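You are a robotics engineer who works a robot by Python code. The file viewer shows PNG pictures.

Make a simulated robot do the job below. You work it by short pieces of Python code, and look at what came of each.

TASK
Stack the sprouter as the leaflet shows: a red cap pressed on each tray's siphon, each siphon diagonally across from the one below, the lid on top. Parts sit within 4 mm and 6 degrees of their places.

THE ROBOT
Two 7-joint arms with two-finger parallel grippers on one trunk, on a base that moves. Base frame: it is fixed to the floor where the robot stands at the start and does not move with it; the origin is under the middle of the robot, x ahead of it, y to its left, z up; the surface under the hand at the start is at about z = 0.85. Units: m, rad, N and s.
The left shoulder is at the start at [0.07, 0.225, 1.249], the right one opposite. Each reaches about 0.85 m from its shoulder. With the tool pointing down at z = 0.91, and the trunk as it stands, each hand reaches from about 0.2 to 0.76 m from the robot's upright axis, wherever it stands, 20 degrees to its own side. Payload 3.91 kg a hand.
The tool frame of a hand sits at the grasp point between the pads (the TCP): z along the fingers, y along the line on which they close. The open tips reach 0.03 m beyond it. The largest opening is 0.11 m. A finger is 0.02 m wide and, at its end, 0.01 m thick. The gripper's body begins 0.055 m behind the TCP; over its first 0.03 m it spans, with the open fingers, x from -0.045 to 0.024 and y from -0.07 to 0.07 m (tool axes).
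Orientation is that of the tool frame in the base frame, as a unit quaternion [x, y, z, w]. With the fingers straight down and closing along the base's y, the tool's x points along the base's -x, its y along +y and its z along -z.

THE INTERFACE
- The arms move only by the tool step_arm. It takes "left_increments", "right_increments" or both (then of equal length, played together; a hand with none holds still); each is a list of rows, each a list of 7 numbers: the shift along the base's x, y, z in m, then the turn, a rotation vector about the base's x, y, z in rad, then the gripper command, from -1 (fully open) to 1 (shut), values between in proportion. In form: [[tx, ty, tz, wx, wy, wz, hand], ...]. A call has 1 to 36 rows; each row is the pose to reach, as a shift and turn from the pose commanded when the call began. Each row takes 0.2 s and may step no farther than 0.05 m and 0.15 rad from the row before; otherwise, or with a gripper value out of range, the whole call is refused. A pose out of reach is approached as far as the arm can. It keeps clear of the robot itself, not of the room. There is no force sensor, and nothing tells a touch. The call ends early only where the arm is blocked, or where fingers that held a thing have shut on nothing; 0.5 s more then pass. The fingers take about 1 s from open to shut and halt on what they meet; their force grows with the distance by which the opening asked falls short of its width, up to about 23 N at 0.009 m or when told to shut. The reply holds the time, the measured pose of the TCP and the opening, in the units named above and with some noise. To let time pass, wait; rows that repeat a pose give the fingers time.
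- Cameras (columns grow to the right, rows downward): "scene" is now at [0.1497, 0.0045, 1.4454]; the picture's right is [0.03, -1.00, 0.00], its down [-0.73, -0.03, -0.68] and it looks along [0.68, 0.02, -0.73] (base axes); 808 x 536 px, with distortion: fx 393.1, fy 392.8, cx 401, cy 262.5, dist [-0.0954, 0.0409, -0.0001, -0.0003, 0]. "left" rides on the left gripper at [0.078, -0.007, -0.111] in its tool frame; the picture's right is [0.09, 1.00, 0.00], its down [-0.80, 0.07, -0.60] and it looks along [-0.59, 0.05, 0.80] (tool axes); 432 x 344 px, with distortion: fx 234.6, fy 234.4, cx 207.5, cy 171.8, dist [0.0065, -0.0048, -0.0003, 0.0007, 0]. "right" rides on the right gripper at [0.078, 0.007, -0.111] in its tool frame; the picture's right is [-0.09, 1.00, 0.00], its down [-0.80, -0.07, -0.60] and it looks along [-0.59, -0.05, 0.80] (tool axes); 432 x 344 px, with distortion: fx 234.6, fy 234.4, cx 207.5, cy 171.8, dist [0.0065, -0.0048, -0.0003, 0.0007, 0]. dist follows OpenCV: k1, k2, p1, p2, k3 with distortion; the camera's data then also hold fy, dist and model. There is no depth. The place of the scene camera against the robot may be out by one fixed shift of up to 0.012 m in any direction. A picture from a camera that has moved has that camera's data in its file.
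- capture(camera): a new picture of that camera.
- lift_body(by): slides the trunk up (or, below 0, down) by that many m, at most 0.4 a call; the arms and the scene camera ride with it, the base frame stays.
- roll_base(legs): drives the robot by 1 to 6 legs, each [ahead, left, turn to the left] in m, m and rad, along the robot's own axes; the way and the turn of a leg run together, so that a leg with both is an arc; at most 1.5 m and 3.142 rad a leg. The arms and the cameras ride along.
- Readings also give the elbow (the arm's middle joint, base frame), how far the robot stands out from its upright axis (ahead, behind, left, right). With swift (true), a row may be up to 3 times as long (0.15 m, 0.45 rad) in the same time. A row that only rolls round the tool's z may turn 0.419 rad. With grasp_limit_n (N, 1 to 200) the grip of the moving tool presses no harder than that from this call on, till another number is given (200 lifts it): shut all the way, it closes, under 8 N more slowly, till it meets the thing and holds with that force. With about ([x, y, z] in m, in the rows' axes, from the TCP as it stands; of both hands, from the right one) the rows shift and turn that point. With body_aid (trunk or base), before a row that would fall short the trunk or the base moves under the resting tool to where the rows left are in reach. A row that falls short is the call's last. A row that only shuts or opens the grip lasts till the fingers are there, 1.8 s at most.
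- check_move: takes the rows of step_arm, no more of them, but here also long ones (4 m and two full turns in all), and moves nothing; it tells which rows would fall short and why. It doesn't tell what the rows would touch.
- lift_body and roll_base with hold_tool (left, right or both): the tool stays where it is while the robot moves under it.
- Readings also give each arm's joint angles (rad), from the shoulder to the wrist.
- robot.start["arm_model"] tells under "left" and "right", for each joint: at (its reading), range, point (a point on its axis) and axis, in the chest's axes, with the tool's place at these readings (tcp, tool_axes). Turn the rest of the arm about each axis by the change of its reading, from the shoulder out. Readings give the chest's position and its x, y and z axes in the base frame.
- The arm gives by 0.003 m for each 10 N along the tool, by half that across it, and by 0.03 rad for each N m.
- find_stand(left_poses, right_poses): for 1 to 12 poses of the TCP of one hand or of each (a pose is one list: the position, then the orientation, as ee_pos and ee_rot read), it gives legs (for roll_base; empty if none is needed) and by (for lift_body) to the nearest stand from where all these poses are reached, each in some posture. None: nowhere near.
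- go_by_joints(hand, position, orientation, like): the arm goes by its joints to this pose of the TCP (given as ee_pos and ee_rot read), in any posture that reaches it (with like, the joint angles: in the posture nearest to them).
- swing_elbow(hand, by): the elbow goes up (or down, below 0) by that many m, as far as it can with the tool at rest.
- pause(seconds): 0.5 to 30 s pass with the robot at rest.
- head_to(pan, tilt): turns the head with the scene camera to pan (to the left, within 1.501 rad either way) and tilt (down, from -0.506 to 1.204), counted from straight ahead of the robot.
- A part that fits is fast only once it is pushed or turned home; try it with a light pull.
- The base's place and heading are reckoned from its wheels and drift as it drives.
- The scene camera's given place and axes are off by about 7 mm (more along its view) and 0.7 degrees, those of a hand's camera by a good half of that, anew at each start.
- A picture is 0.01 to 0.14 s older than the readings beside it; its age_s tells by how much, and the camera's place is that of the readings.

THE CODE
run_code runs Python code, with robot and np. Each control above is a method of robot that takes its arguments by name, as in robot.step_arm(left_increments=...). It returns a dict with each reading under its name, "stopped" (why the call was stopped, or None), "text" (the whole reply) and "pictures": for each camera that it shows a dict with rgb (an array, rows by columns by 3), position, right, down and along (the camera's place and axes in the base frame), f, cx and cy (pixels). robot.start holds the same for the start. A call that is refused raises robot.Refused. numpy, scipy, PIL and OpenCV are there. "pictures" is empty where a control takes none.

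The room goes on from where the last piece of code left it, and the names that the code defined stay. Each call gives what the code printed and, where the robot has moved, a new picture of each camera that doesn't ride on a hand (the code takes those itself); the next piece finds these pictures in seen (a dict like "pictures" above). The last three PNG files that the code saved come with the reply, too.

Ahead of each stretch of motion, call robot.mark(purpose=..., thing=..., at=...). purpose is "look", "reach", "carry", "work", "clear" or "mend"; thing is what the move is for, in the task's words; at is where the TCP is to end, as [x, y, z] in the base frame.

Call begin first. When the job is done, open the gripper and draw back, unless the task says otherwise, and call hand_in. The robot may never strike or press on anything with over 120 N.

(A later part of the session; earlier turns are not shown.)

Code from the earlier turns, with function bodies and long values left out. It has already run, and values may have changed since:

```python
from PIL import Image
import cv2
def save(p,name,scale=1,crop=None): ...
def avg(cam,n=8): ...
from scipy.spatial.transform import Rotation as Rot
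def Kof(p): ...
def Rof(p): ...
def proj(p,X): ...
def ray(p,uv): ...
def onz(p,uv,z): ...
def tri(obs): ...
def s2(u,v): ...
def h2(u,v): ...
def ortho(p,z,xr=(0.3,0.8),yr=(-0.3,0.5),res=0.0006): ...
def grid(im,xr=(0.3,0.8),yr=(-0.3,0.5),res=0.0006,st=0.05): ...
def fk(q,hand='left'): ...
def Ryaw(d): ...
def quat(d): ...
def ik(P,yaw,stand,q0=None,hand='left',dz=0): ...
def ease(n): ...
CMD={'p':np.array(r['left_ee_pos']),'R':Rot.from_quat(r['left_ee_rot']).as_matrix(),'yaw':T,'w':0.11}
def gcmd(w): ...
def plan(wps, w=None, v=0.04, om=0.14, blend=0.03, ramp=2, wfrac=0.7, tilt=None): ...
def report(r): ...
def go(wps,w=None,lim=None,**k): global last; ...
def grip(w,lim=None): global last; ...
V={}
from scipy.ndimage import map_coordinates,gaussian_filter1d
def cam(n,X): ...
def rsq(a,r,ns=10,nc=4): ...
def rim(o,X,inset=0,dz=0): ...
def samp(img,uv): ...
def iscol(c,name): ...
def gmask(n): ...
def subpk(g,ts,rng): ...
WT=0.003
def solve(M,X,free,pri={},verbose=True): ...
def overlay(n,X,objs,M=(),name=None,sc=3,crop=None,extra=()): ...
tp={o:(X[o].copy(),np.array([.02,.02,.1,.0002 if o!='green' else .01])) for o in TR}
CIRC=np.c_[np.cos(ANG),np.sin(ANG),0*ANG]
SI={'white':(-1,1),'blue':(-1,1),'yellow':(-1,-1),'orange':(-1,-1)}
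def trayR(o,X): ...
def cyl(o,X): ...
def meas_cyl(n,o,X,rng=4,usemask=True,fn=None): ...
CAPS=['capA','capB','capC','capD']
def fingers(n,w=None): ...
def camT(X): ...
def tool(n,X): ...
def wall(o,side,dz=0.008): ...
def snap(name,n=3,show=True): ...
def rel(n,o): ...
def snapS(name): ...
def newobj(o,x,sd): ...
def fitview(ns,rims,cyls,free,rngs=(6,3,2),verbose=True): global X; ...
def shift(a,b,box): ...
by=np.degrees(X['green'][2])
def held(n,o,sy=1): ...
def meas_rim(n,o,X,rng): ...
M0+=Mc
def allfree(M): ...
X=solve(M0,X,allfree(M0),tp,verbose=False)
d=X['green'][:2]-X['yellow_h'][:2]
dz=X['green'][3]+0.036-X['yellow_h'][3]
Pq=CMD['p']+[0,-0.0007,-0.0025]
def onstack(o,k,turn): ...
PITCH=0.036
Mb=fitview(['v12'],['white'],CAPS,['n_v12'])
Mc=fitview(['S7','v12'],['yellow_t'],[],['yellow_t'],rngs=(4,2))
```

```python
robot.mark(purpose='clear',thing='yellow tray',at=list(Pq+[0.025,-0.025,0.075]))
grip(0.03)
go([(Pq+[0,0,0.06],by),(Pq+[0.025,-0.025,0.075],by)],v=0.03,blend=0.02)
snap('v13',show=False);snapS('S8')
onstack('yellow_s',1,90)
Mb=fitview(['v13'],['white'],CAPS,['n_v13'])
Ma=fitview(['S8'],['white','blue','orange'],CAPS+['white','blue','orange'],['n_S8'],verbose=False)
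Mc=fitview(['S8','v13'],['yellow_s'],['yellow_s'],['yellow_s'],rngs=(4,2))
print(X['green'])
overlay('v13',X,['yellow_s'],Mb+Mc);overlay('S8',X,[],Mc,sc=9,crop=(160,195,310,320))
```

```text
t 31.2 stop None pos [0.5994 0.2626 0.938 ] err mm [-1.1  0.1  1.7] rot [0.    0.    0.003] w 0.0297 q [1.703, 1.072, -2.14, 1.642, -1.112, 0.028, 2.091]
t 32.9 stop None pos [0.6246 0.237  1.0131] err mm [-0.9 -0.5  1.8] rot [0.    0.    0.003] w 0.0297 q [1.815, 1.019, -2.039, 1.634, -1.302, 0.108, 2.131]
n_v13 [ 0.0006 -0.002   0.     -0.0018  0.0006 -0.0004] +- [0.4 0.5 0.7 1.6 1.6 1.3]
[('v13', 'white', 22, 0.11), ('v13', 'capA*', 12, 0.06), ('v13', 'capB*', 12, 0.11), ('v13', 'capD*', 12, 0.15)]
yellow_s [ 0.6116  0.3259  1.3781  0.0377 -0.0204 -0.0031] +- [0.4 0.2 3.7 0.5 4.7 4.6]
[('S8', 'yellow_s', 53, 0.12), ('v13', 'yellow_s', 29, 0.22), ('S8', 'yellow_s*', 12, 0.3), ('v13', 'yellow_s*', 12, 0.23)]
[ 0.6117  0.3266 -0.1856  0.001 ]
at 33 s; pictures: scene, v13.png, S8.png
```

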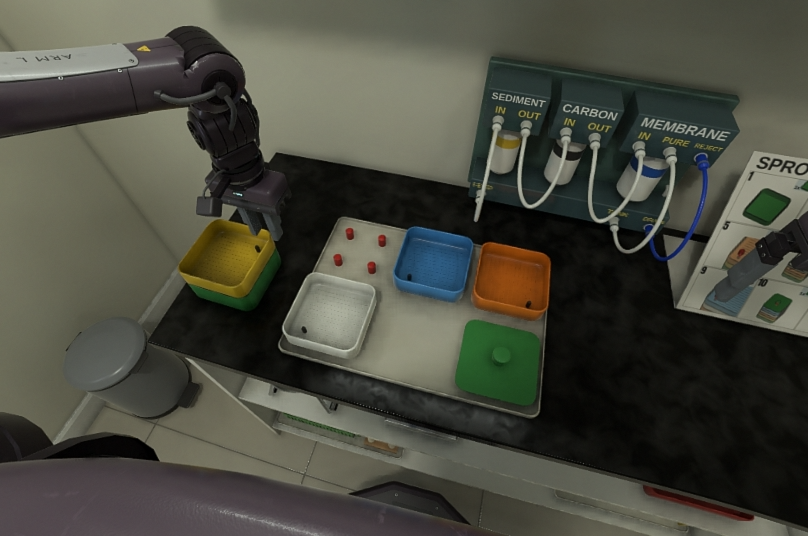

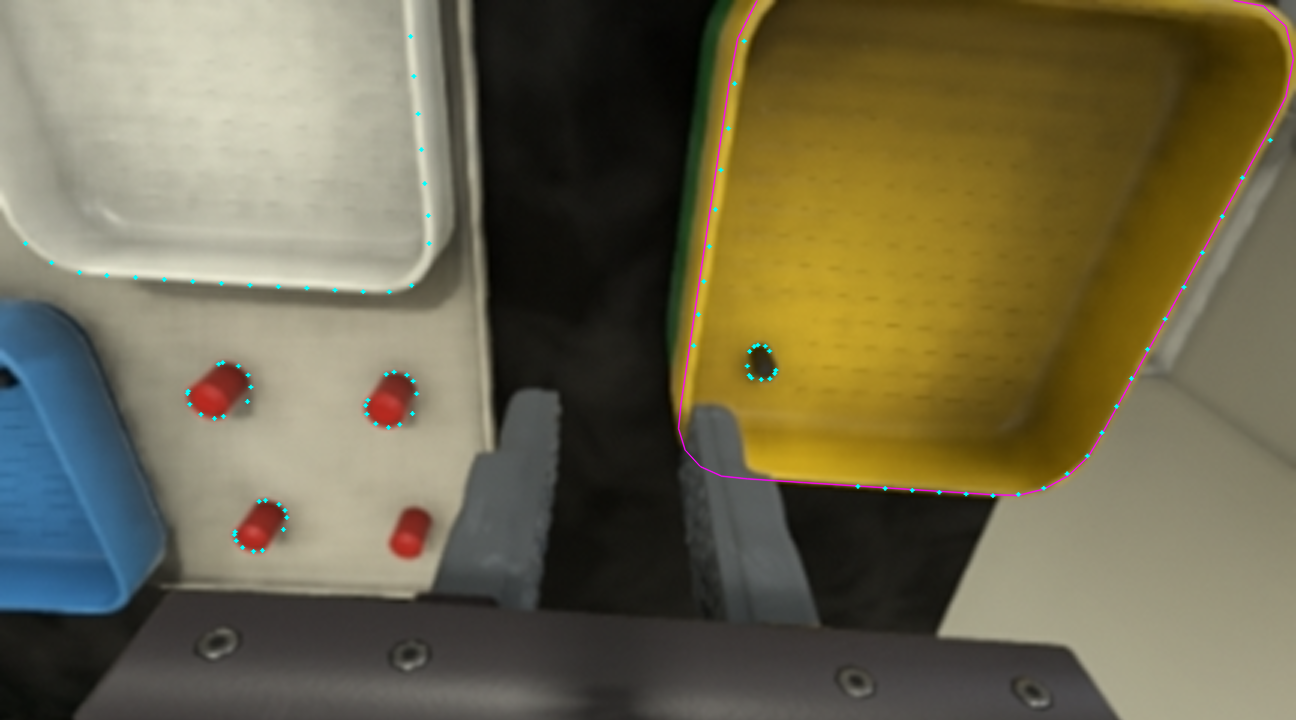

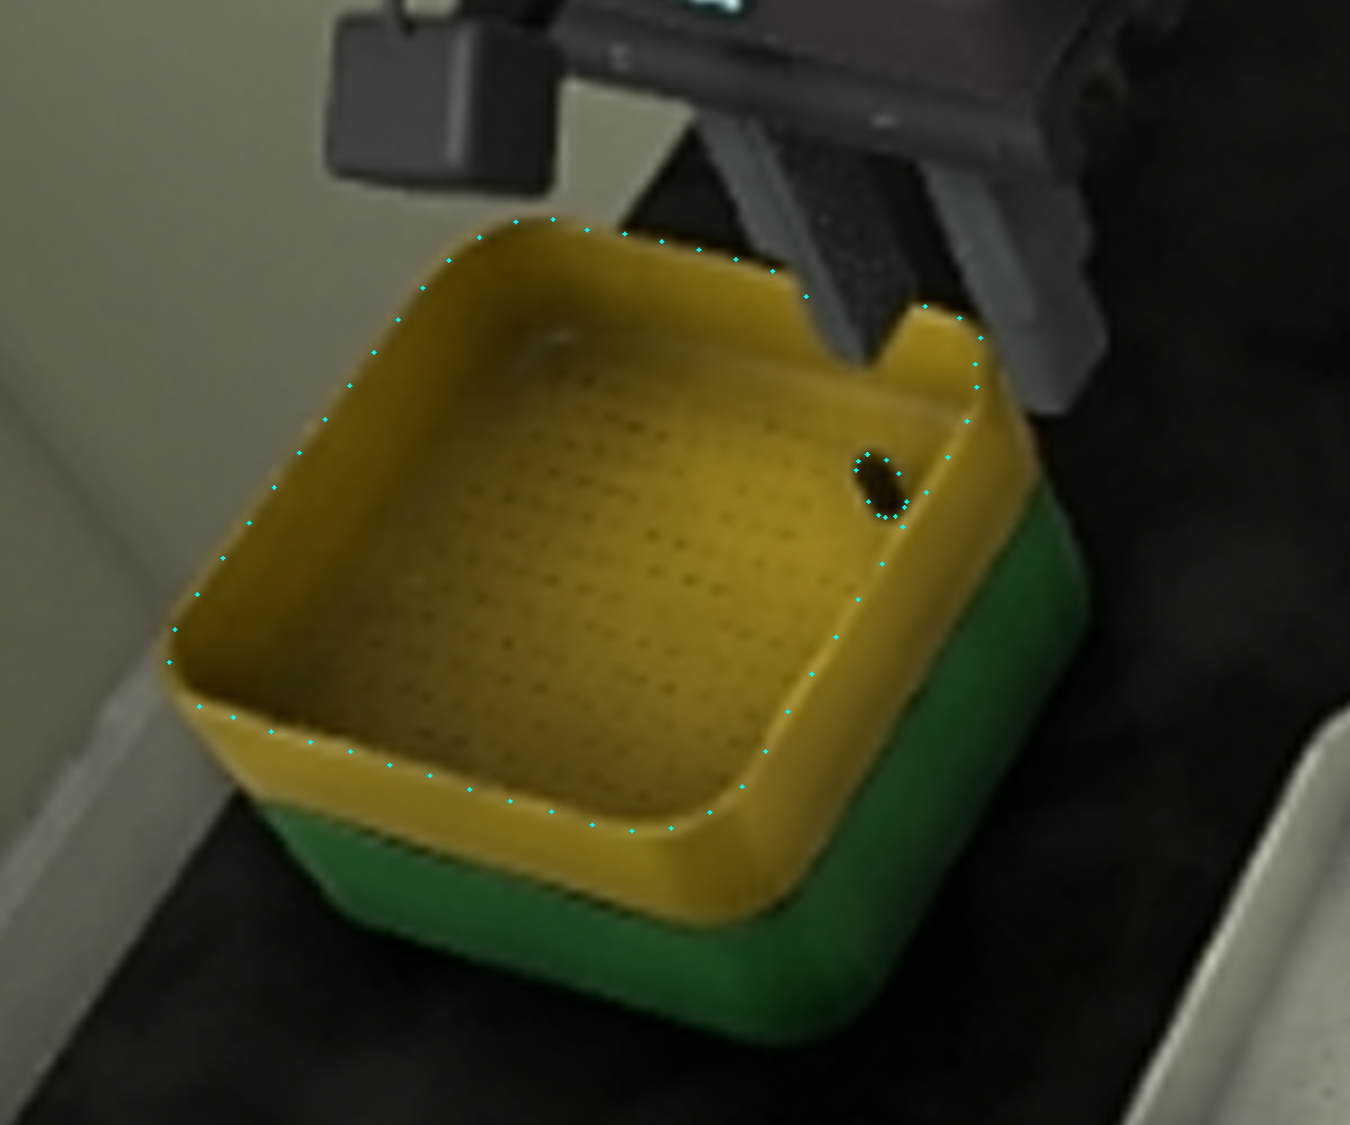

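```python
M0+=Ma+Mb+Mc
def remeasure(M):
    out=[]
    for m in M:
        if m['o'] in X: m=meas_rim(m['n'],m['o'],X,1.5)
        if m: out.append(m)
    return out
M0=remeasure(M0)
X=solve(M0,X,allfree(M0),tp,verbose=False)
for k in ['cL','cS','shape','zr','green','yellow_h','yellow_s','n_v13','n_S8','capS','sipS','capA']: print(k,X[k])
def unroll(n,o,z0=-0.05,z1=0.05,name='un'):
    p=cam(n,X);a,r=X['shape'];P,N=rsq(a,r,360,128);R,t=trayR(o,X)
    P=np.c_[P,np.zeros(len(P))]@R.T+t;N=np.c_[N,np.zeros(len(N))]@R.T
    vis=((p['position']-P)*N).sum(1)>0;k=np.argmax(vis&~np.roll(vis,1));P=np.roll(P,-k,0)[:vis.sum()]
    zs=np.arange(z1,z0,-0.00025);uv=proj(p,(P[None]+zs[:,None,None]*np.array([0,0,1])).reshape(-1,3)).astype(np.float32).reshape(len(zs),len(P),2)
    im=cv2.remap(p['rgb'],uv[...,0].copy(),uv[...,1].copy(),cv2.INTER_CUBIC);im=(255*(im/255.)**0.7).astype(np.uint8)
    for z in np.arange(0,z1,PITCH):
        im[int(round((z1-z)/0.00025)),::6]=(255,0,255)
    Image.fromarray(im).save(name+'.png')
unroll('S8','green')
```

```text
cL [ 0.0014 -0.0003 -0.0072  0.0073 -0.007   0.0036]
cS [-0.0032  0.005   0.007  -0.001   0.0067  0.0011]
shape [0.0664 0.0207]
zr [0.9005]
green [ 0.6114  0.3269 -0.1858  0.001 ]
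yellow_h [ 0.6112  0.3265  1.382   0.0605 -0.0088  0.0043]
yellow_s [ 0.6114  0.3265  1.3792  0.0376 -0.0176 -0.0027]
n_v13 [ 0.0002 -0.0014  0.0004 -0.0015  0.0003  0.    ]
n_S8 [ 0.0003  0.0001 -0.0004  0.0001  0.0003  0.0004]
capS [0.0077 0.8583 0.0202]
sipS [ 0.0378  0.0036 -0.0334 -0.0211]
capA [0.6618 0.1374]
at 33 s; pictures: un.png
```

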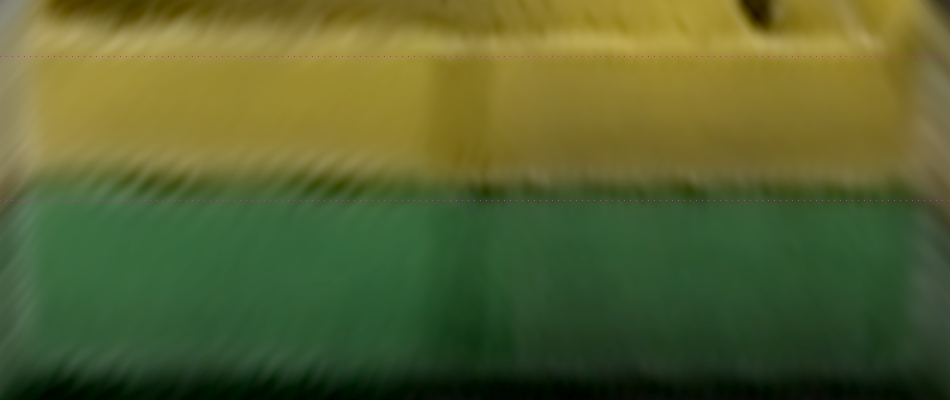

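```python
off=tool('v13',X)[0]-CMD['p'];print(off)
ZC=X['capS'][1]+0.007+0.03
G=np.r_[X['capA'],ZC]-off
robot.mark(purpose='reach',thing='red cap',at=list(G))
go([(G+[0,0.005,0.07],by),(G+[0,0,0.02],by)],w=0.035,v=0.03)
snap('v14',show=False)
Mb=fitview(['v14'],['white','blue'],CAPS,['n_v14'])
m=meas_cyl('v14','capA',X,usemask=False);Mb=[a for a in Mb if a['o']!='capA*']+[m]
X=solve(Mb,X,['n_v14'],tp)
t,R=tool('v14',X);print(t-CMD['p'],R.T@(np.r_[X['capA'],X['capS'][1]]-t))
overlay('v14',X,['white'],Mb)
```

```text
[-0.0024 -0.      0.0037]
t 34.9 stop None pos [0.6634 0.1365 0.9123] err mm [-0.8 -0.9  0.7] rot [0.002 0.002 0.003] w 0.0347 q [1.566, 0.632, -2.059, 1.326, -1.091, 0.108, 2.253]
n_v14 [-0.0016 -0.0003  0.0006 -0.0008  0.0002  0.0008] +- [0.2 0.3 0.3 1.8 1.6 1.2]
[('v14', 'white', 18, 0.11), ('v14', 'blue', 6, 0.13), ('v14', 'capA*', 12, 0.21), ('v14', 'capB*', 12, 0.18)]
n_v14 [-0.0016 -0.0003  0.0006 -0.0008  0.0002  0.0008] +- [0.2 0.3 0.3 1.8 1.6 1.2]
[('v14', 'white', 18, 0.11), ('v14', 'blue', 6, 0.13), ('v14', 'capB*', 12, 0.18), ('v14', 'capA*', 12, 0.21)]
[-0.0032  0.0001  0.0039] [-0.0009 -0.0001  0.0572]
at 35 s; pictures: scene, v14.png
```

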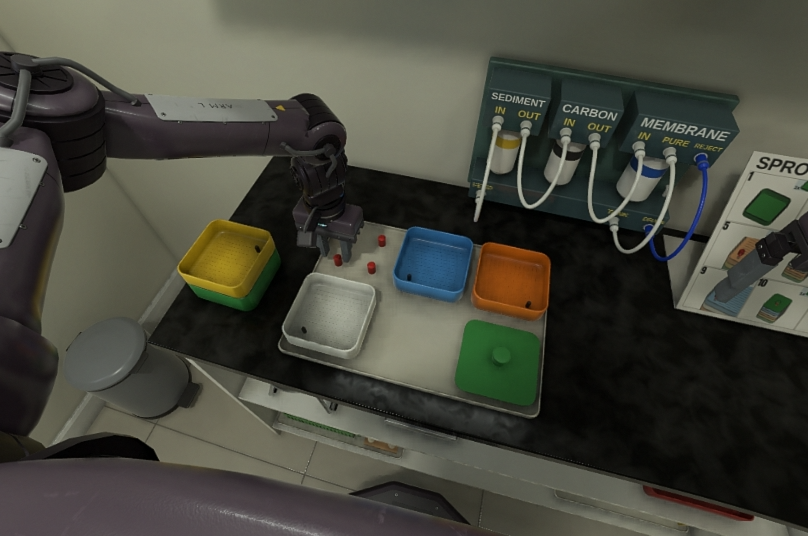

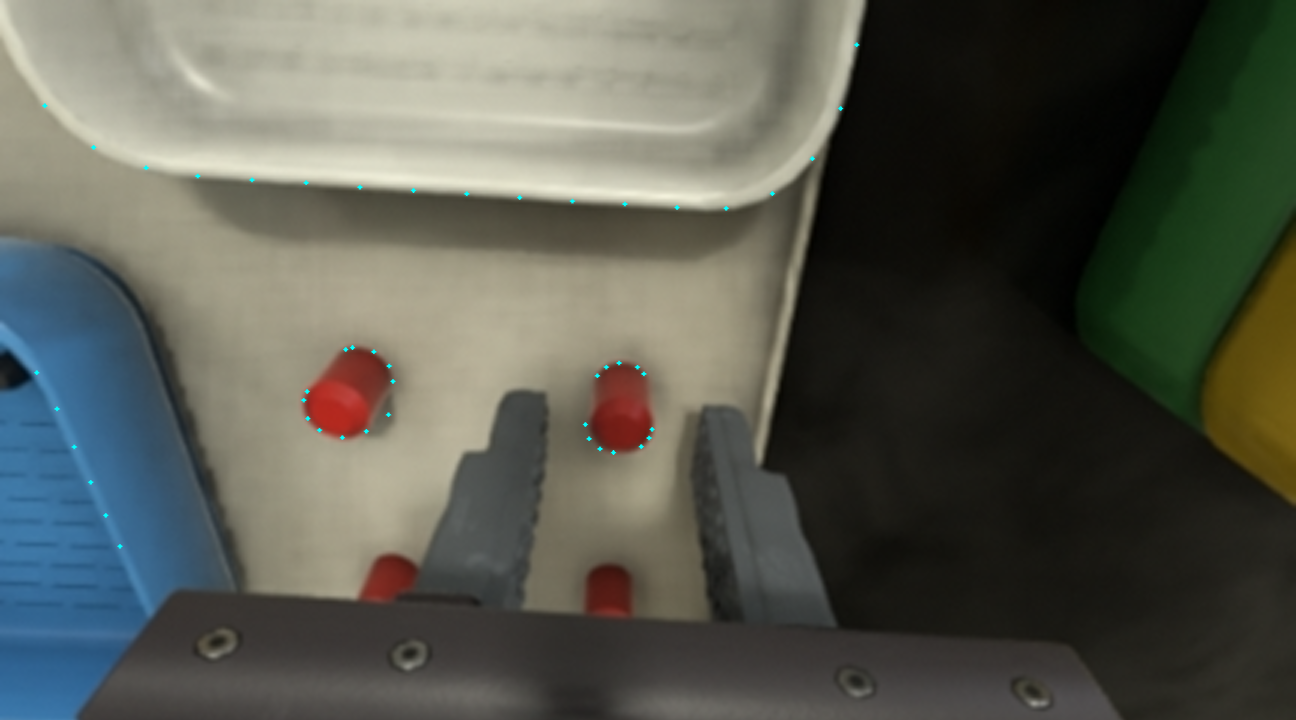

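```python
def meas_cyl2(n,o,X,rng=3,fn=None,mode='rg',usemask=True,sel=None):
    fn=fn or (lambda X:cyl(o,X))
    p=cam(n,X);P=fn(X);d=P.mean(0)-p['position']
    if d@p['along']/np.linalg.norm(d)<0.5: return None
    uv=proj(p,P);Hh,W=p['rgb'].shape[:2];img=p['rgb'].astype(float)
    if uv.min()<4 or uv[:,0].max()>W-5 or uv[:,1].max()>Hh-5: return None
    if usemask and gmask(n)[uv[:,1].astype(int),uv[:,0].astype(int)].mean()>0.1: return None
    D=CIRC[:,:2];S=uv[(uv@D.T).argmax(0)];ts=np.arange(-rng-3,rng+3.01,.25);U=[];DD=[]
    for s,dd in zip(S,D):
        if sel and not sel(dd): continue
        pr=samp(img,s+ts[None,:,None]*dd+np.array([-.6,0,.6])[:,None,None]*np.array([-dd[1],dd[0]])).mean(0)
        dg=gaussian_filter1d(pr,2,axis=0,order=1)*4
        g={'rg':dg[:,1]*1.04-dg[:,0],'g':dg[:,1],'dark':dg.sum(1)/2,'any':np.linalg.norm(dg,axis=1)}[mode]
        t,q=subpk(g,ts,rng)
        if t is None or q<4: continue
        U.append(s+t*dd);DD.append(dd)
    if len(U)<(5 if sel else 16): return None
    U=np.array(U);DD=np.array(DD);h=(U*DD).sum(1)
    return {'n':n,'o':o+'*','U':U,'f':lambda X,p:((proj(p,fn(X))@DD.T).max(0)-h)*0.7}
M0+=Mb
M0=[m for m in [meas_cyl2(m['n'],m['o'][:-1],X,2,usemask=False) if m['o'].startswith('cap') else m for m in M0] if m]
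X=solve(M0,X,allfree(M0),tp,verbose=False)
for k in ['cL','zr','yellow_s','n_v14','capS','sipS','capA']: print(k,X[k])
t,R=tool('v14',X);G=CMD['p']+np.r_[X['capA'],X['capS'][1]+0.037]-t;print(G-CMD['p'])
def siph(o):
    R,t=trayR(o,X);s=X['sipS'];sx,sy=SI[o.split('_')[0]];return t+R@[s[0]*sx,s[0]*sy,s[3]]
go([(G,by)],v=0.012,ramp=1)
grip(0)
snap('v15')
offS=tool('v13',X)[0]-V['v13']['cmd']['p']
H=siph('yellow_s')+[0,0,0.037+0.016]-offS;print(H,offS)
robot.mark(purpose='carry',thing='red cap',at=list(H-[0,0,0.028]))
go([(G+[0,0,0.07],by),([H[0],H[1]-0.09,0.99],by),([H[0],H[1],0.99],by),(H,by)],v=0.025,blend=0.025)
snap('v16')
```

```text
cL [ 0.0015 -0.0004 -0.0073  0.0069 -0.0071  0.0036]
zr [0.9004]
yellow_s [ 0.6115  0.3265  1.3793  0.0377 -0.0178 -0.0025]
n_v14 [-0.0013 -0.0003  0.0003 -0.0008 -0.0005 -0.    ]
capS [0.007  0.8595 0.0206]
sipS [ 0.0378  0.0036 -0.0334 -0.0211]
capA [0.6613 0.1375]
[-0.0001  0.     -0.0188]
t 35.9 stop None pos [0.6635 0.136  0.8932] err mm [-0.6 -1.4  0.3] rot [ 0.002 -0.     0.003] w 0.0347 q [1.522, 0.613, -2.061, 1.285, -1.058, 0.098, 2.241]
t 36.7 stop None pos [0.6635 0.1364 0.8935] err mm [-0.6 -1.   0.6] rot [0.002 0.002 0.003] w 0.0152 q [1.522, 0.613, -2.061, 1.285, -1.059, 0.099, 2.239]
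[0.6436 0.2818 0.9673] [-0.0021  0.      0.0036]
t 39.6 stop None pos [0.6438 0.2828 0.9694] err mm [0.2 1.  2.1] rot [0.002 0.002 0.003] w 0.0152 q [1.745, 1.011, -2.115, 1.468, -1.185, 0.129, 1.988]
at 40 s; pictures: scene, v15.png, v16.png
```

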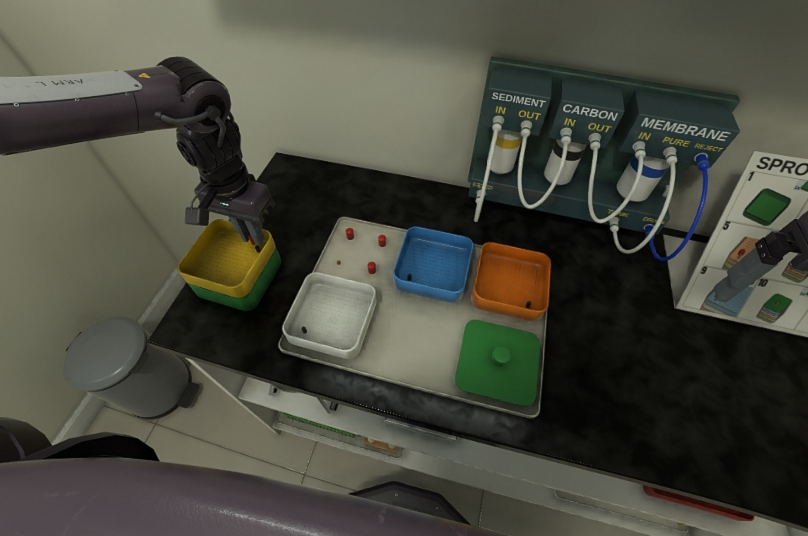

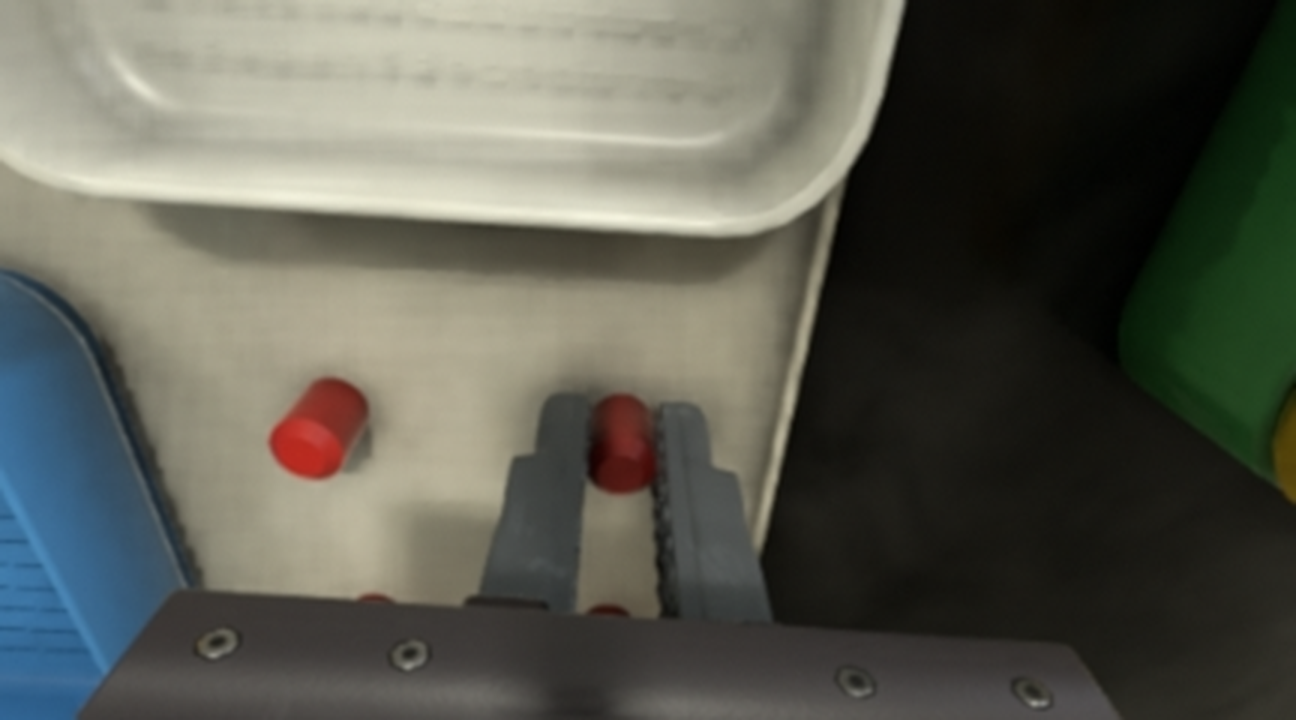

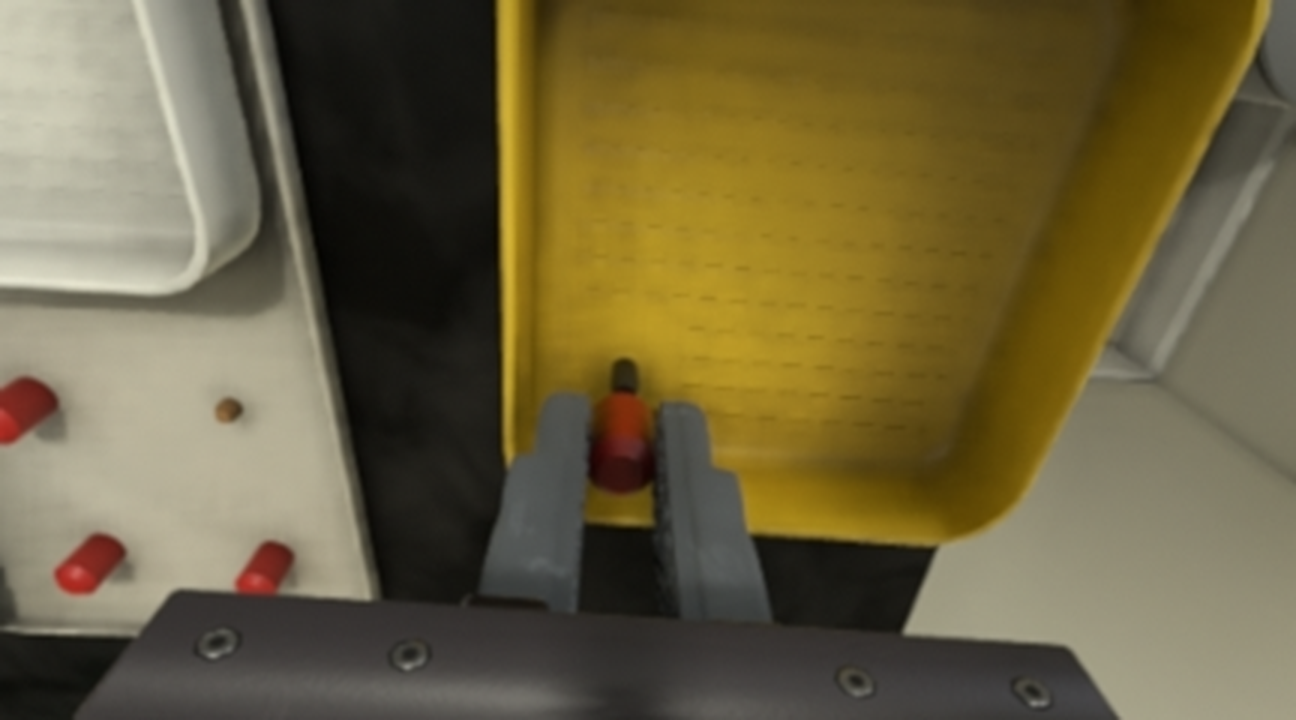

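```python
def fitv(n,rims,caps=(),sips=(),free=(),rngs=(4,2),part=False,verbose=True):
    global X
    for rng in rngs:
        Mn=[meas_rim(n,o,X,rng) for o in rims]+[meas_cyl2(n,o,X,rng) for o in caps]+[meas_cyl2(n,o,X,rng,mode='dark',usemask=False,sel=(lambda d:d[1]<0.1) if part else None) for o in sips]
        Mn=[m for m in Mn if m]
        X=solve(Mn,X,['n_'+n]+list(free),tp,verbose=verbose and rng==rngs[-1])
    return Mn
def capinhand(n,z=None):
    # cap bottom centre in the tool frame; height from where it stood (or given)
    global X
    t,R=tool(n,X);r,z0,h=X['capS'];z=t[2]-z0 if z is None else z
    X['ih']=np.zeros(2)
    fn=lambda X:np.r_[np.r_[X['ih'],z]+CIRC*r,np.r_[X['ih'],z-h]+CIRC*r]@R.T+t
    for rng in(3,2):
        m=meas_cyl2(n,'ih',X,rng,fn=fn,usemask=False);X=solve([m],X,['ih'],verbose=False)
    res=m['f'](X,cam(n,X));c=np.r_[X.pop('ih'),z];print('cap in hand',c,'res',res.round(1));return c
CAPS=['capB','capC','capD']
M15=fitv('v15',['white','blue'],CAPS)
IH=capinhand('v15')
M16=fitv('v16',['white','yellow_s'],CAPS,['yellow_s'],part=True)
M0+=M15+M16
X=solve(M0,X,allfree(M0),tp,verbose=False)
for k in ['cL','zr','yellow_s','n_v15','n_v16','capS','sipS']: print(k,X[k])
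IH=capinhand('v15')
def siphoff(n,o,part=True):
    # siphon top as this picture alone shows it (height from the model)
    global X
    X['so']=np.zeros(2);P=cyl(o,X);fn=lambda X:P+np.r_[X['so'],0]
    for rng in(3,2):
        m=meas_cyl2(n,'so',X,rng,fn=fn,mode='dark',usemask=False,sel=(lambda d:d[1]<0.1) if part else None);X=solve([m],X,['so'],verbose=False)
    d=np.r_[X.pop('so'),0];t,R=tool(n,X);e=siph(o)+d-(t+R@IH);print('siphon resid',d,'siphon top - cap bottom',e,'tilt',Rot.from_matrix(R@Ryaw(CMD['yaw']).T).as_rotvec());return e,m
e,m=siphoff('v16','yellow_s')
t,R=tool('v16',X)
overlay('v16',X,['yellow_s'],[m],sc=10,crop=(150,100,270,180),extra=[cyl('yellow_s',X)[:24],(IH+CIRC*.0075)@R.T+t,(IH-[0,0,.0206]+CIRC*.0075)@R.T+t])
```

```text
n_v15 [-0.0012 -0.0008  0.0004 -0.001   0.0002 -0.0002] +- [0.2 0.3 0.3 1.9 1.8 1.3]
[('v15', 'white', 16, 0.25), ('v15', 'blue', 1, 0.04), ('v15', 'capB*', 24, 0.37)]
cap in hand [ 0.0004 -0.      0.0366] res [-0.4 -0.4 -0.6 -0.5 -0.1 -0.3 -0.5 -0.6 -0.5 -0.3  0.1 -0.  -0.3 -0.6 -0.3 -0.5 -0.5 -0.4 -0.5 -0.4 -0.1  0.   0.  -0.4]
n_v16 [-0.0001 -0.0013 -0.0007 -0.002  -0.0017 -0.0005] +- [0.4 0.3 0.2 1.5 1.8 1.2]
[('v16', 'white', 12, 0.11), ('v16', 'yellow_s', 26, 0.46), ('v16', 'yellow_s*', 13, 0.24)]
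cL [ 0.0014 -0.0006 -0.0075  0.0062 -0.0069  0.0032]
zr [0.9004]
yellow_s [ 0.6118  0.3268  1.3802  0.038  -0.0141  0.0071]
n_v15 [-0.0009 -0.0005  0.0004 -0.0007  0.0002 -0.0003]
n_v16 [-0.0001 -0.0011 -0.0004 -0.0013 -0.0016  0.0003]
capS [0.007  0.8595 0.0206]
sipS [ 0.0378  0.0036 -0.0335 -0.0211]
cap in hand [ 0.0005 -0.      0.0366] res [-0.3 -0.3 -0.5 -0.4 -0.  -0.2 -0.5 -0.6 -0.5 -0.3  0.1  0.  -0.2 -0.6 -0.3 -0.5 -0.4 -0.4 -0.4 -0.3 -0.1  0.1  0.1 -0.3]
siphon resid [-0.      0.0003  0.    ] siphon top - cap bottom [-0.0005  0.0005 -0.0161] tilt [ 0.0011 -0.0009  0.0035]
at 40 s; pictures: v16.png
```

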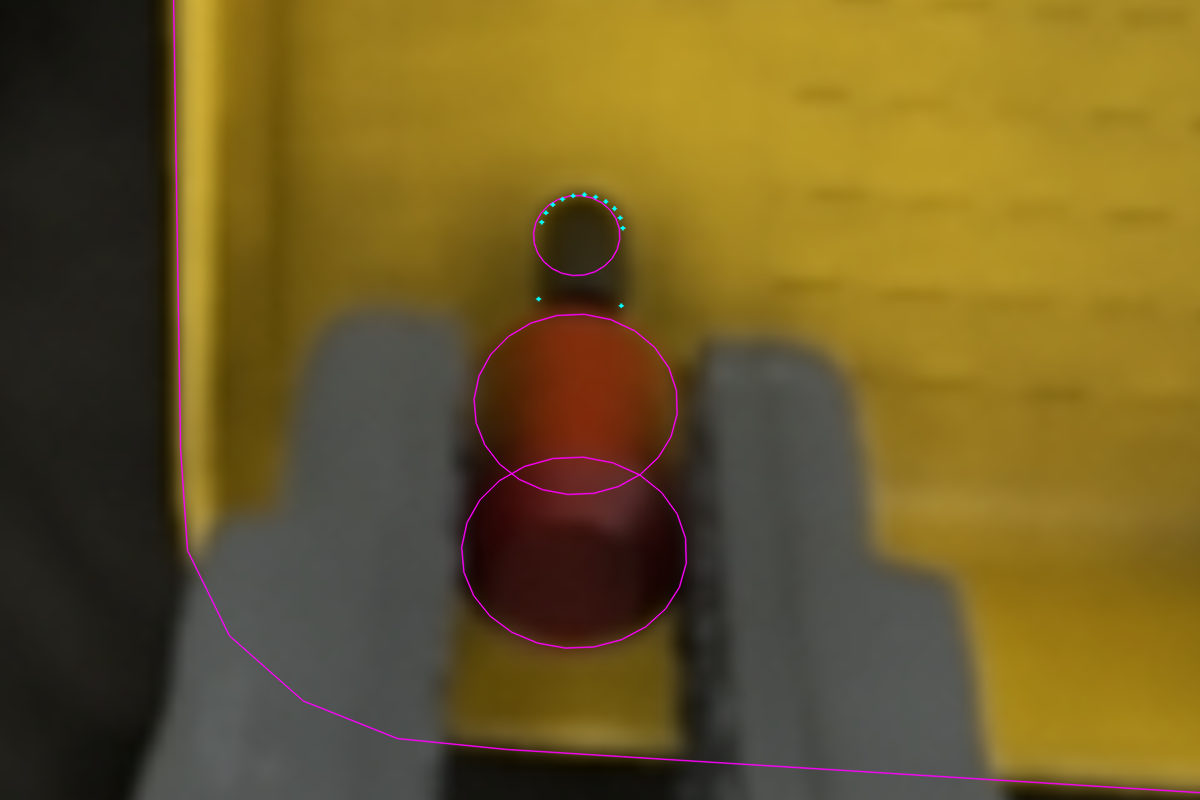

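```python
def zs(n): 
    p=V[n];return 'cmd z %.4f read %.4f cam %.4f'%(p['cmd']['p'][2],p['tcp'][2],p['position'][2]-0.111)
B=CMD['p']+e+[0,0,-0.0124]
robot.mark(purpose='work',thing='red cap onto the yellow tray\'s siphon',at=list(B))
go([(B+[0,0,0.017],by),(B+[0,0,0.003],by)],v=0.006,ramp=1)
snap('v17')
fitv('v17',['white','yellow_s'],CAPS);t,R=tool('v17',X);c=capinhand('v17',IH[2]);print(t+R@IH-siph('yellow_s'),zs('v16'),zs('v17'))
```

```text
t 41.2 stop None pos [0.6438 0.2838 0.9425] err mm [0.7 1.4 0.7] rot [0.002 0.002 0.003] w 0.0152 q [1.681, 0.99, -2.115, 1.433, -1.127, 0.117, 1.984]
n_v17 [-0.0009 -0.0015  0.0002 -0.0007  0.0002  0.0018] +- [0.4 0.3 0.2 1.5 1.8 1.2]
[('v17', 'white', 10, 0.11), ('v17', 'yellow_s', 23, 0.14)]
cap in hand [ 0.0005 -0.0002  0.0366] res [-0.3 -0.3 -0.7 -0.6  0.   0.1 -0.3 -0.3 -0.3 -0.  -0.8 -0.3  0.  -0.6 -0.3 -0.2 -0.1 -0.1 -0.2 -0.3 -0.1 -0.2 -0.2 -0. ]
[-0.0004  0.0002 -0.0098] cmd z 0.9673 read 0.9694 cam 0.9708 cmd z 0.9418 read 0.9425 cam 0.9445
at 41 s; pictures: scene, v17.png
```

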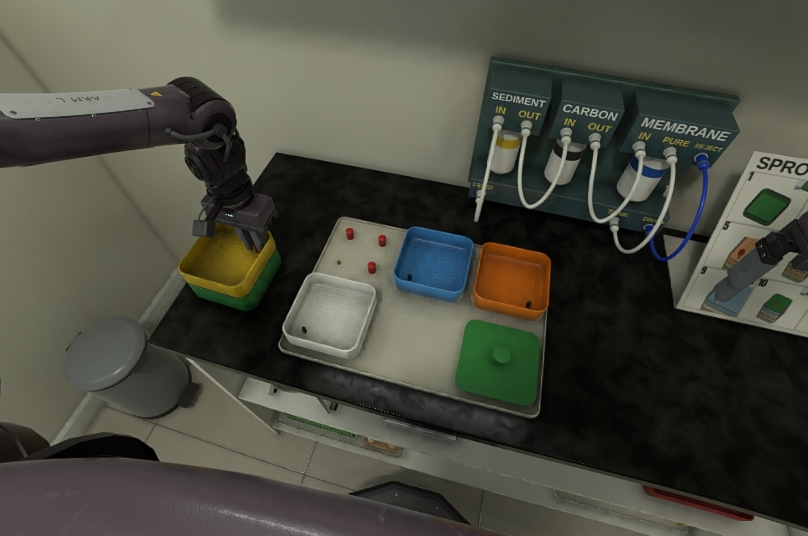

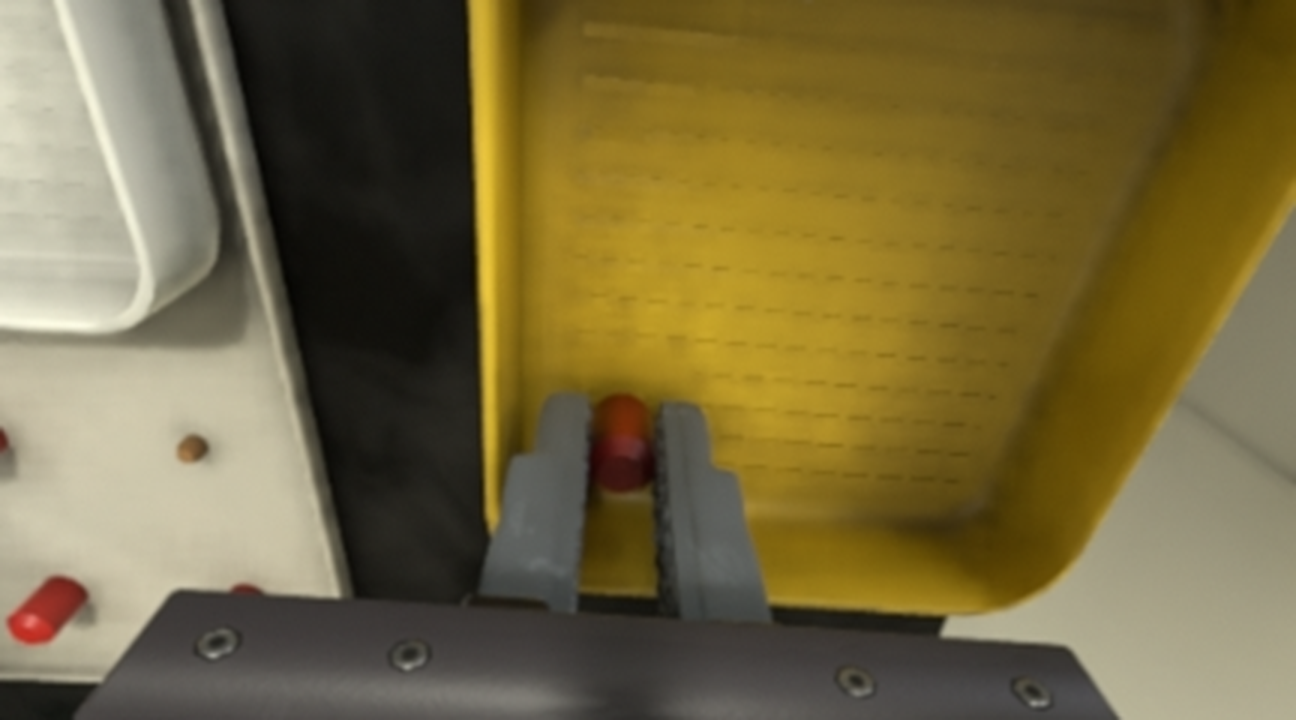

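```python
go([(B+[0,0,-0.006],by)],v=0.003,ramp=0)
snap('v18')
fitv('v18',['white','yellow_s'],CAPS);t,R=tool('v18',X);c=capinhand('v18',IH[2]);print(t+R@IH-siph('yellow_s'),zs('v18'))
```

```text
t 42.2 stop None pos [0.6436 0.2821 0.9413] err mm [ 0.5 -0.3  8.5] rot [ 0.002 -0.002  0.001] w 0.0155 q [1.669, 0.983, -2.114, 1.417, -1.119, 0.117, 1.981]
n_v18 [ 0.0005 -0.0011  0.0019 -0.0021 -0.0006  0.0031] +- [0.4 0.3 0.2 1.5 1.7 1.3]
[('v18', 'white', 10, 0.14), ('v18', 'yellow_s', 23, 0.13)]
cap in hand [ 0.0003 -0.0002  0.0366] res [-0.5 -0.5 -0.4 -0.5 -0.1 -0.4 -0.2 -0.1  0.2  0.2 -0.8 -0.4 -0.3 -0.4 -0.8  0.1 -0.2 -0.2 -0.2 -0.1 -0.1 -0.2 -0.   0.2]
[-0.0003  0.0007 -0.0116] cmd z 0.9328 read 0.9413 cam 0.9406
at 42 s; pictures: scene, v18.png
```

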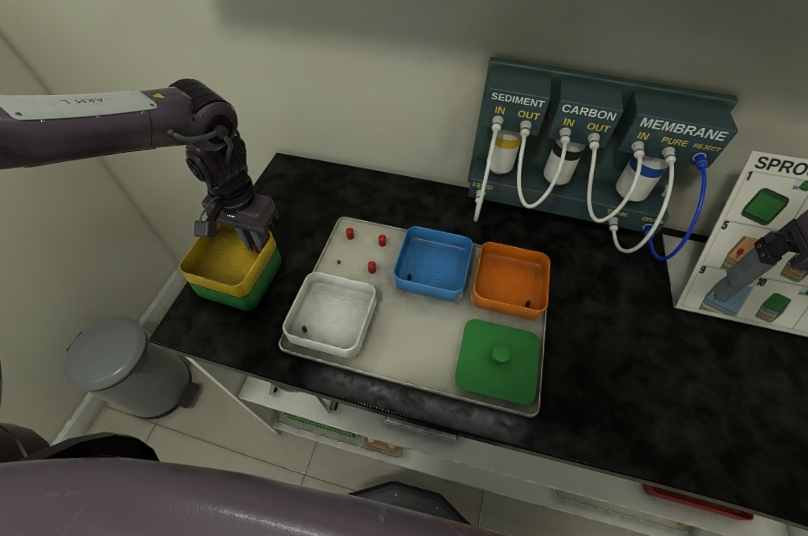

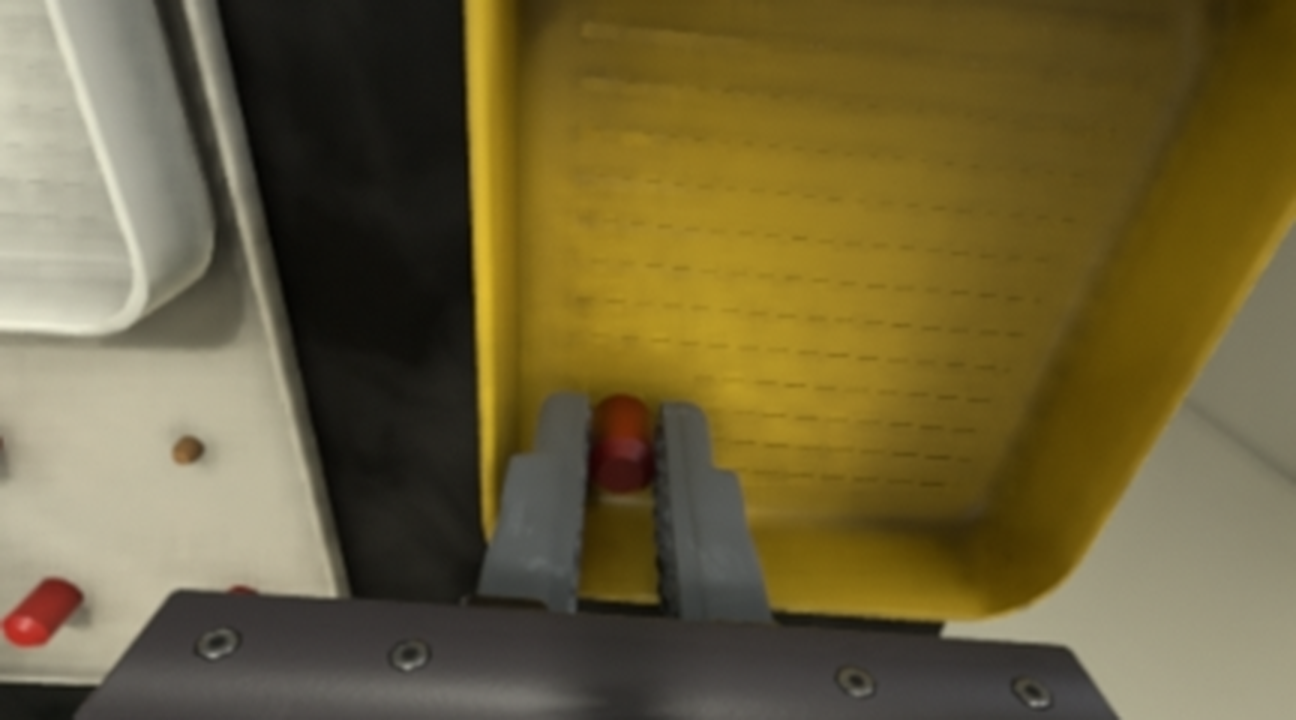

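```python
robot.mark(purpose='work',thing='light pull on the red cap',at=list(B+[0,0,0.004]))
go([(B+[0,0,0.0045],by)],v=0.004,ramp=0)
snap('v19');snapS('S9')
fitv('v19',['yellow_s'],[]);t,R=tool('v19',X);c=capinhand('v19',IH[2]);print('vs tray',t+R@IH-siph('yellow_s'),zs('v19'))
def edges(ns,o):
    # mean outward pixel offset of the rim edges, all measured from the first view's model
    ref=ns[0]
    for n in ns:
        keep=V[ref]['rgb'];V[ref]['rgb']=V[n]['rgb'];m=meas_rim(ref,o,X,5);V[ref]['rgb']=keep
        print(n,o,(-m['f'](X,cam(ref,X))).round(1))
edges(['v18','v17','v19'],'yellow_s');edges(['v18','v17','v19'],'white')
unroll('S9','green')
```

```text
t 43.3 stop None pos [0.6428 0.2816 0.9434] err mm [-0.3 -0.8  0.1] rot [0.    0.    0.001] w 0.0147 q [1.679, 0.998, -2.107, 1.44, -1.133, 0.112, 1.983]
n_v19 [ 0.0003 -0.0008 -0.002  -0.0011 -0.0004  0.0004] +- [0.4 0.3 0.2 1.8 1.8 1.7]
[('v19', 'yellow_s', 23, 0.16)]
cap in hand [-0.     -0.0002  0.0366] res [-0.5 -0.4 -0.8 -0.1 -0.3 -0.5 -0.1 -0.3 -0.5 -0.6 -0.7 -0.1  0.  -0.4 -0.9 -0.2 -0.3 -0.4 -0.4 -0.3 -0.1 -0.3 -0.5  0.1]
vs tray [-0.001   0.0006 -0.0118] cmd z 0.9433 read 0.9434 cam 0.9445
v18 yellow_s [ 0.1  0.1  0.1 -0.  -0.2 -0.2  0.1  0.1 -0.   0.2  0.1 -0.1 -0.1 -0.  -0.2  0.4  0.6  0.7  0.6  0.  -0.5 -0.4 -0.3]
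v17 yellow_s [-1.2 -1.4 -1.6 -1.9 -1.8 -2.2 -2.  -2.5 -1.4 -1.5 -1.5 -1.3 -1.3 -1.5 -1.4 -1.8 -1.5 -1.3 -1.3 -1.8 -1.9 -2.1 -2. ]
v19 yellow_s [ 0.8  0.6  0.7  0.5  0.3  0.5  0.7  0.5  0.4  0.4  0.3  0.2  0.3  0.2 -0.1  0.7  1.   1.1  0.9  0.3  0.2  0.   0.2]
v18 white [-0.5 -0.4 -0.3  0.3  0.1  0.1  0.1  0.1  0.1  0.1]
v17 white [-1.  -1.2 -0.8  0.9  1.   1.1  1.1  1.   1.   1. ]
v19 white [-1.1 -1.3 -0.9  2.   2.1]
at 43 s; pictures: scene, v19.png, un.png
```

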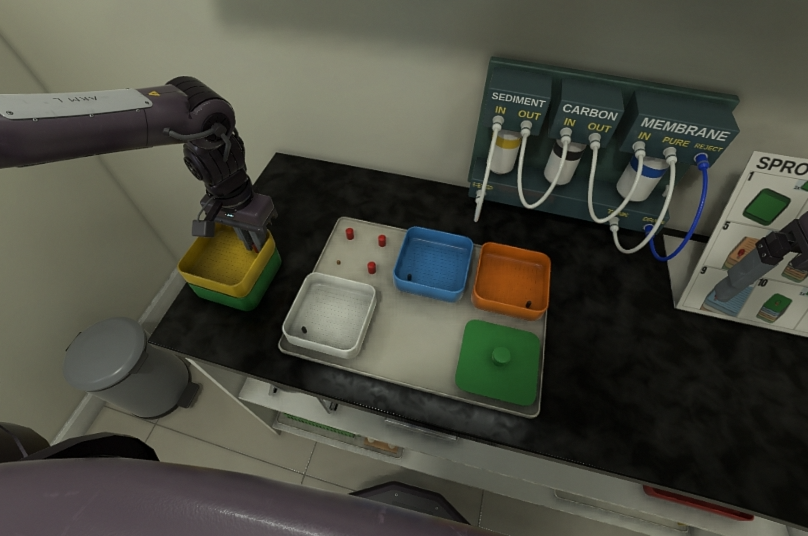

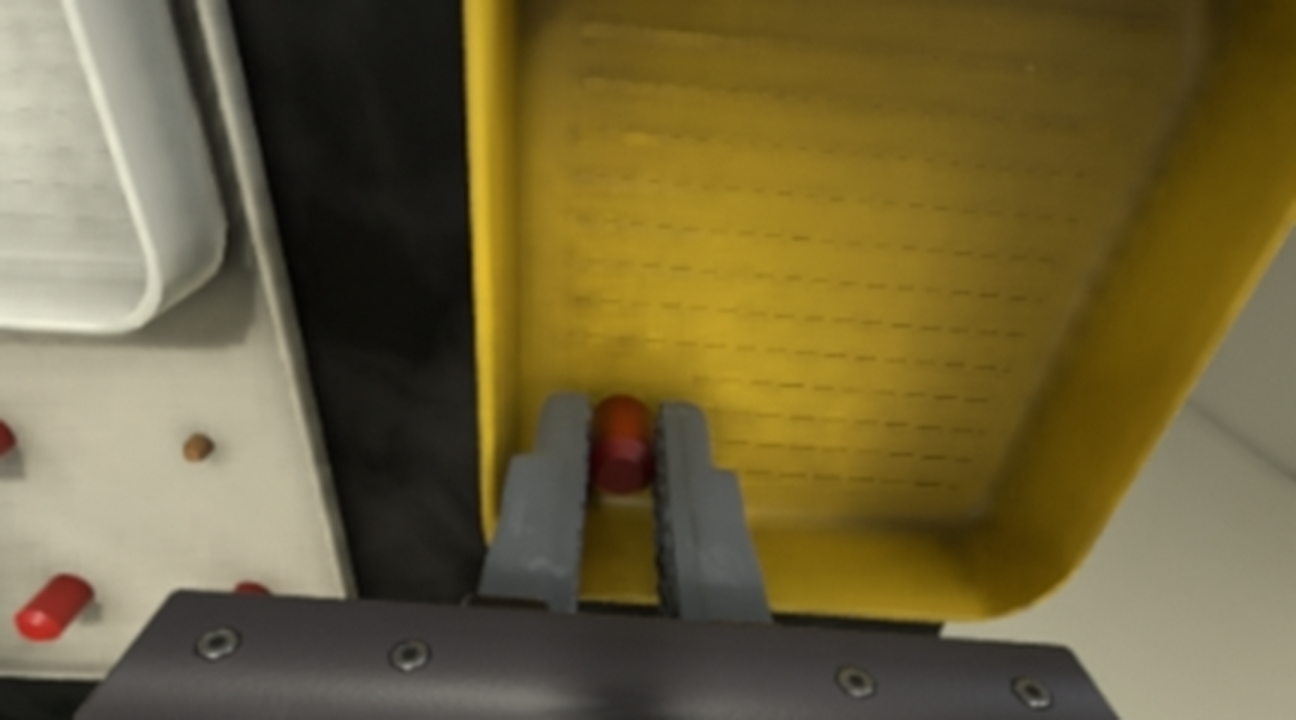

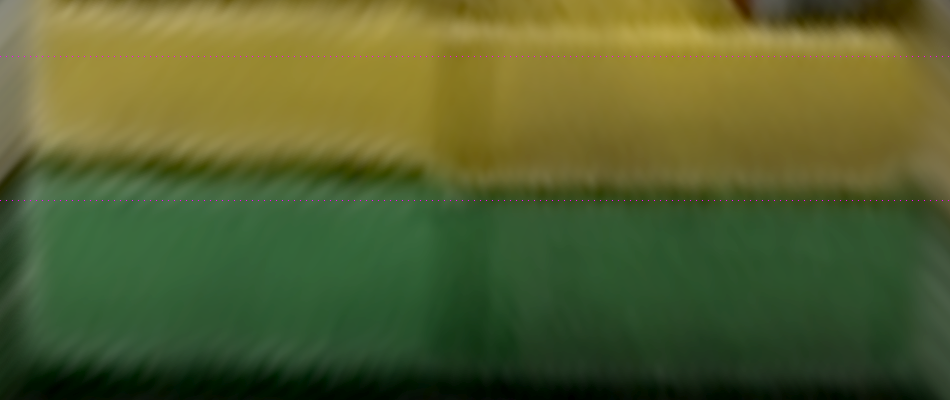

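```python
robot.mark(purpose='work',thing='red cap',at=list(B))
go([(B+[0,0,0.0005],by)],v=0.004,ramp=0)
U=B+[-0.02,-0.02,0.075]
robot.mark(purpose='clear',thing='red cap',at=list(U))
grip(0.021)
go([(B+[0,0,0.055],by),(U,by-8)],v=0.03,blend=0.018)
snap('v20',show=False);snapS('S10')
onstack('yellow_u',1,90)
Ma=fitv('S10',['white','blue','orange'],CAPS,verbose=False)
Mb=fitv('v20',['white','yellow_u'],CAPS)
Mc=fitview(['S10','v20'],['yellow_u'],[],['yellow_u'],rngs=(3,2))
Mb=[m for m in Mb if m['o']!='yellow_u'];X=solve(Ma+Mb+Mc,X,['yellow_u','n_v20','n_S10'],tp)
overlay('v20',X,['yellow_u'],Mb+Mc);overlay('S10',X,[],Mc,sc=9,crop=(160,195,310,320));unroll('S10','green')
```

```text
t 43.9 stop None pos [0.6426 0.2832 0.9413] err mm [-0.5  0.8  2. ] rot [ 0.002 -0.     0.001] w 0.0147 q [1.67, 0.991, -2.107, 1.431, -1.126, 0.112, 1.983]
t 44.9 stop None pos [0.6429 0.283  0.9416] err mm [-0.2  0.6  2.3] rot [ 0.002 -0.     0.001] w 0.0213 q [1.67, 0.99, -2.107, 1.429, -1.126, 0.113, 1.981]
t 46.4 stop None pos [0.6235 0.2613 1.0152] err mm [ 0.4 -1.1  1.4] rot [-0.    -0.002 -0.001] w 0.0213 q [1.854, 1.066, -2.082, 1.628, -1.297, 0.115, 1.932]
n_v20 [-0.0009  0.0028  0.0014 -0.005   0.0014  0.0044] +- [0.4 0.3 0.2 1.1 1.7 1. ]
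[('v20', 'white', 24, 0.33), ('v20', 'yellow_u', 35, 0.37), ('v20', 'capB*', 24, 0.16)]
yellow_u [ 0.6126  0.327   1.3807  0.0371 -0.0024  0.0066] +- [0.3 0.1 3.3 0.3 5.  4.7]
[('S10', 'yellow_u', 48, 0.12), ('v20', 'yellow_u', 35, 0.12)]
yellow_u [ 0.6125  0.3257  1.3741  0.0379 -0.016  -0.0014] +- [0.4 0.3 3.7 0.5 5.2 5. ]
n_v20 [-0.0001  0.0005  0.0005 -0.0006 -0.0005  0.0007] +- [0.5 0.5 0.4 1.4 1.7 1.3]
n_S10 [ 0.0001  0.0002 -0.0003  0.0002  0.0002  0.0003] +- [0.5 0.6 0.5 0.7 0.7 0.6]
[('S10', 'white', 56, 0.08), ('S10', 'blue', 56, 0.09), ('S10', 'orange', 46, 0.05), ('S10', 'capB*', 24, 0.07), ('S10', 'capC*', 24, 0.07), ('S10', 'capD*', 24, 0.09), ('v20', 'white', 24, 0.1), ('v20', 'capB*', 24, 0.06), ('S10', 'yellow_u', 48, 0.07), ('v20', 'yellow_u', 35, 0.22)]
at 46 s; pictures: scene, v20.png, S10.png, un.png
```

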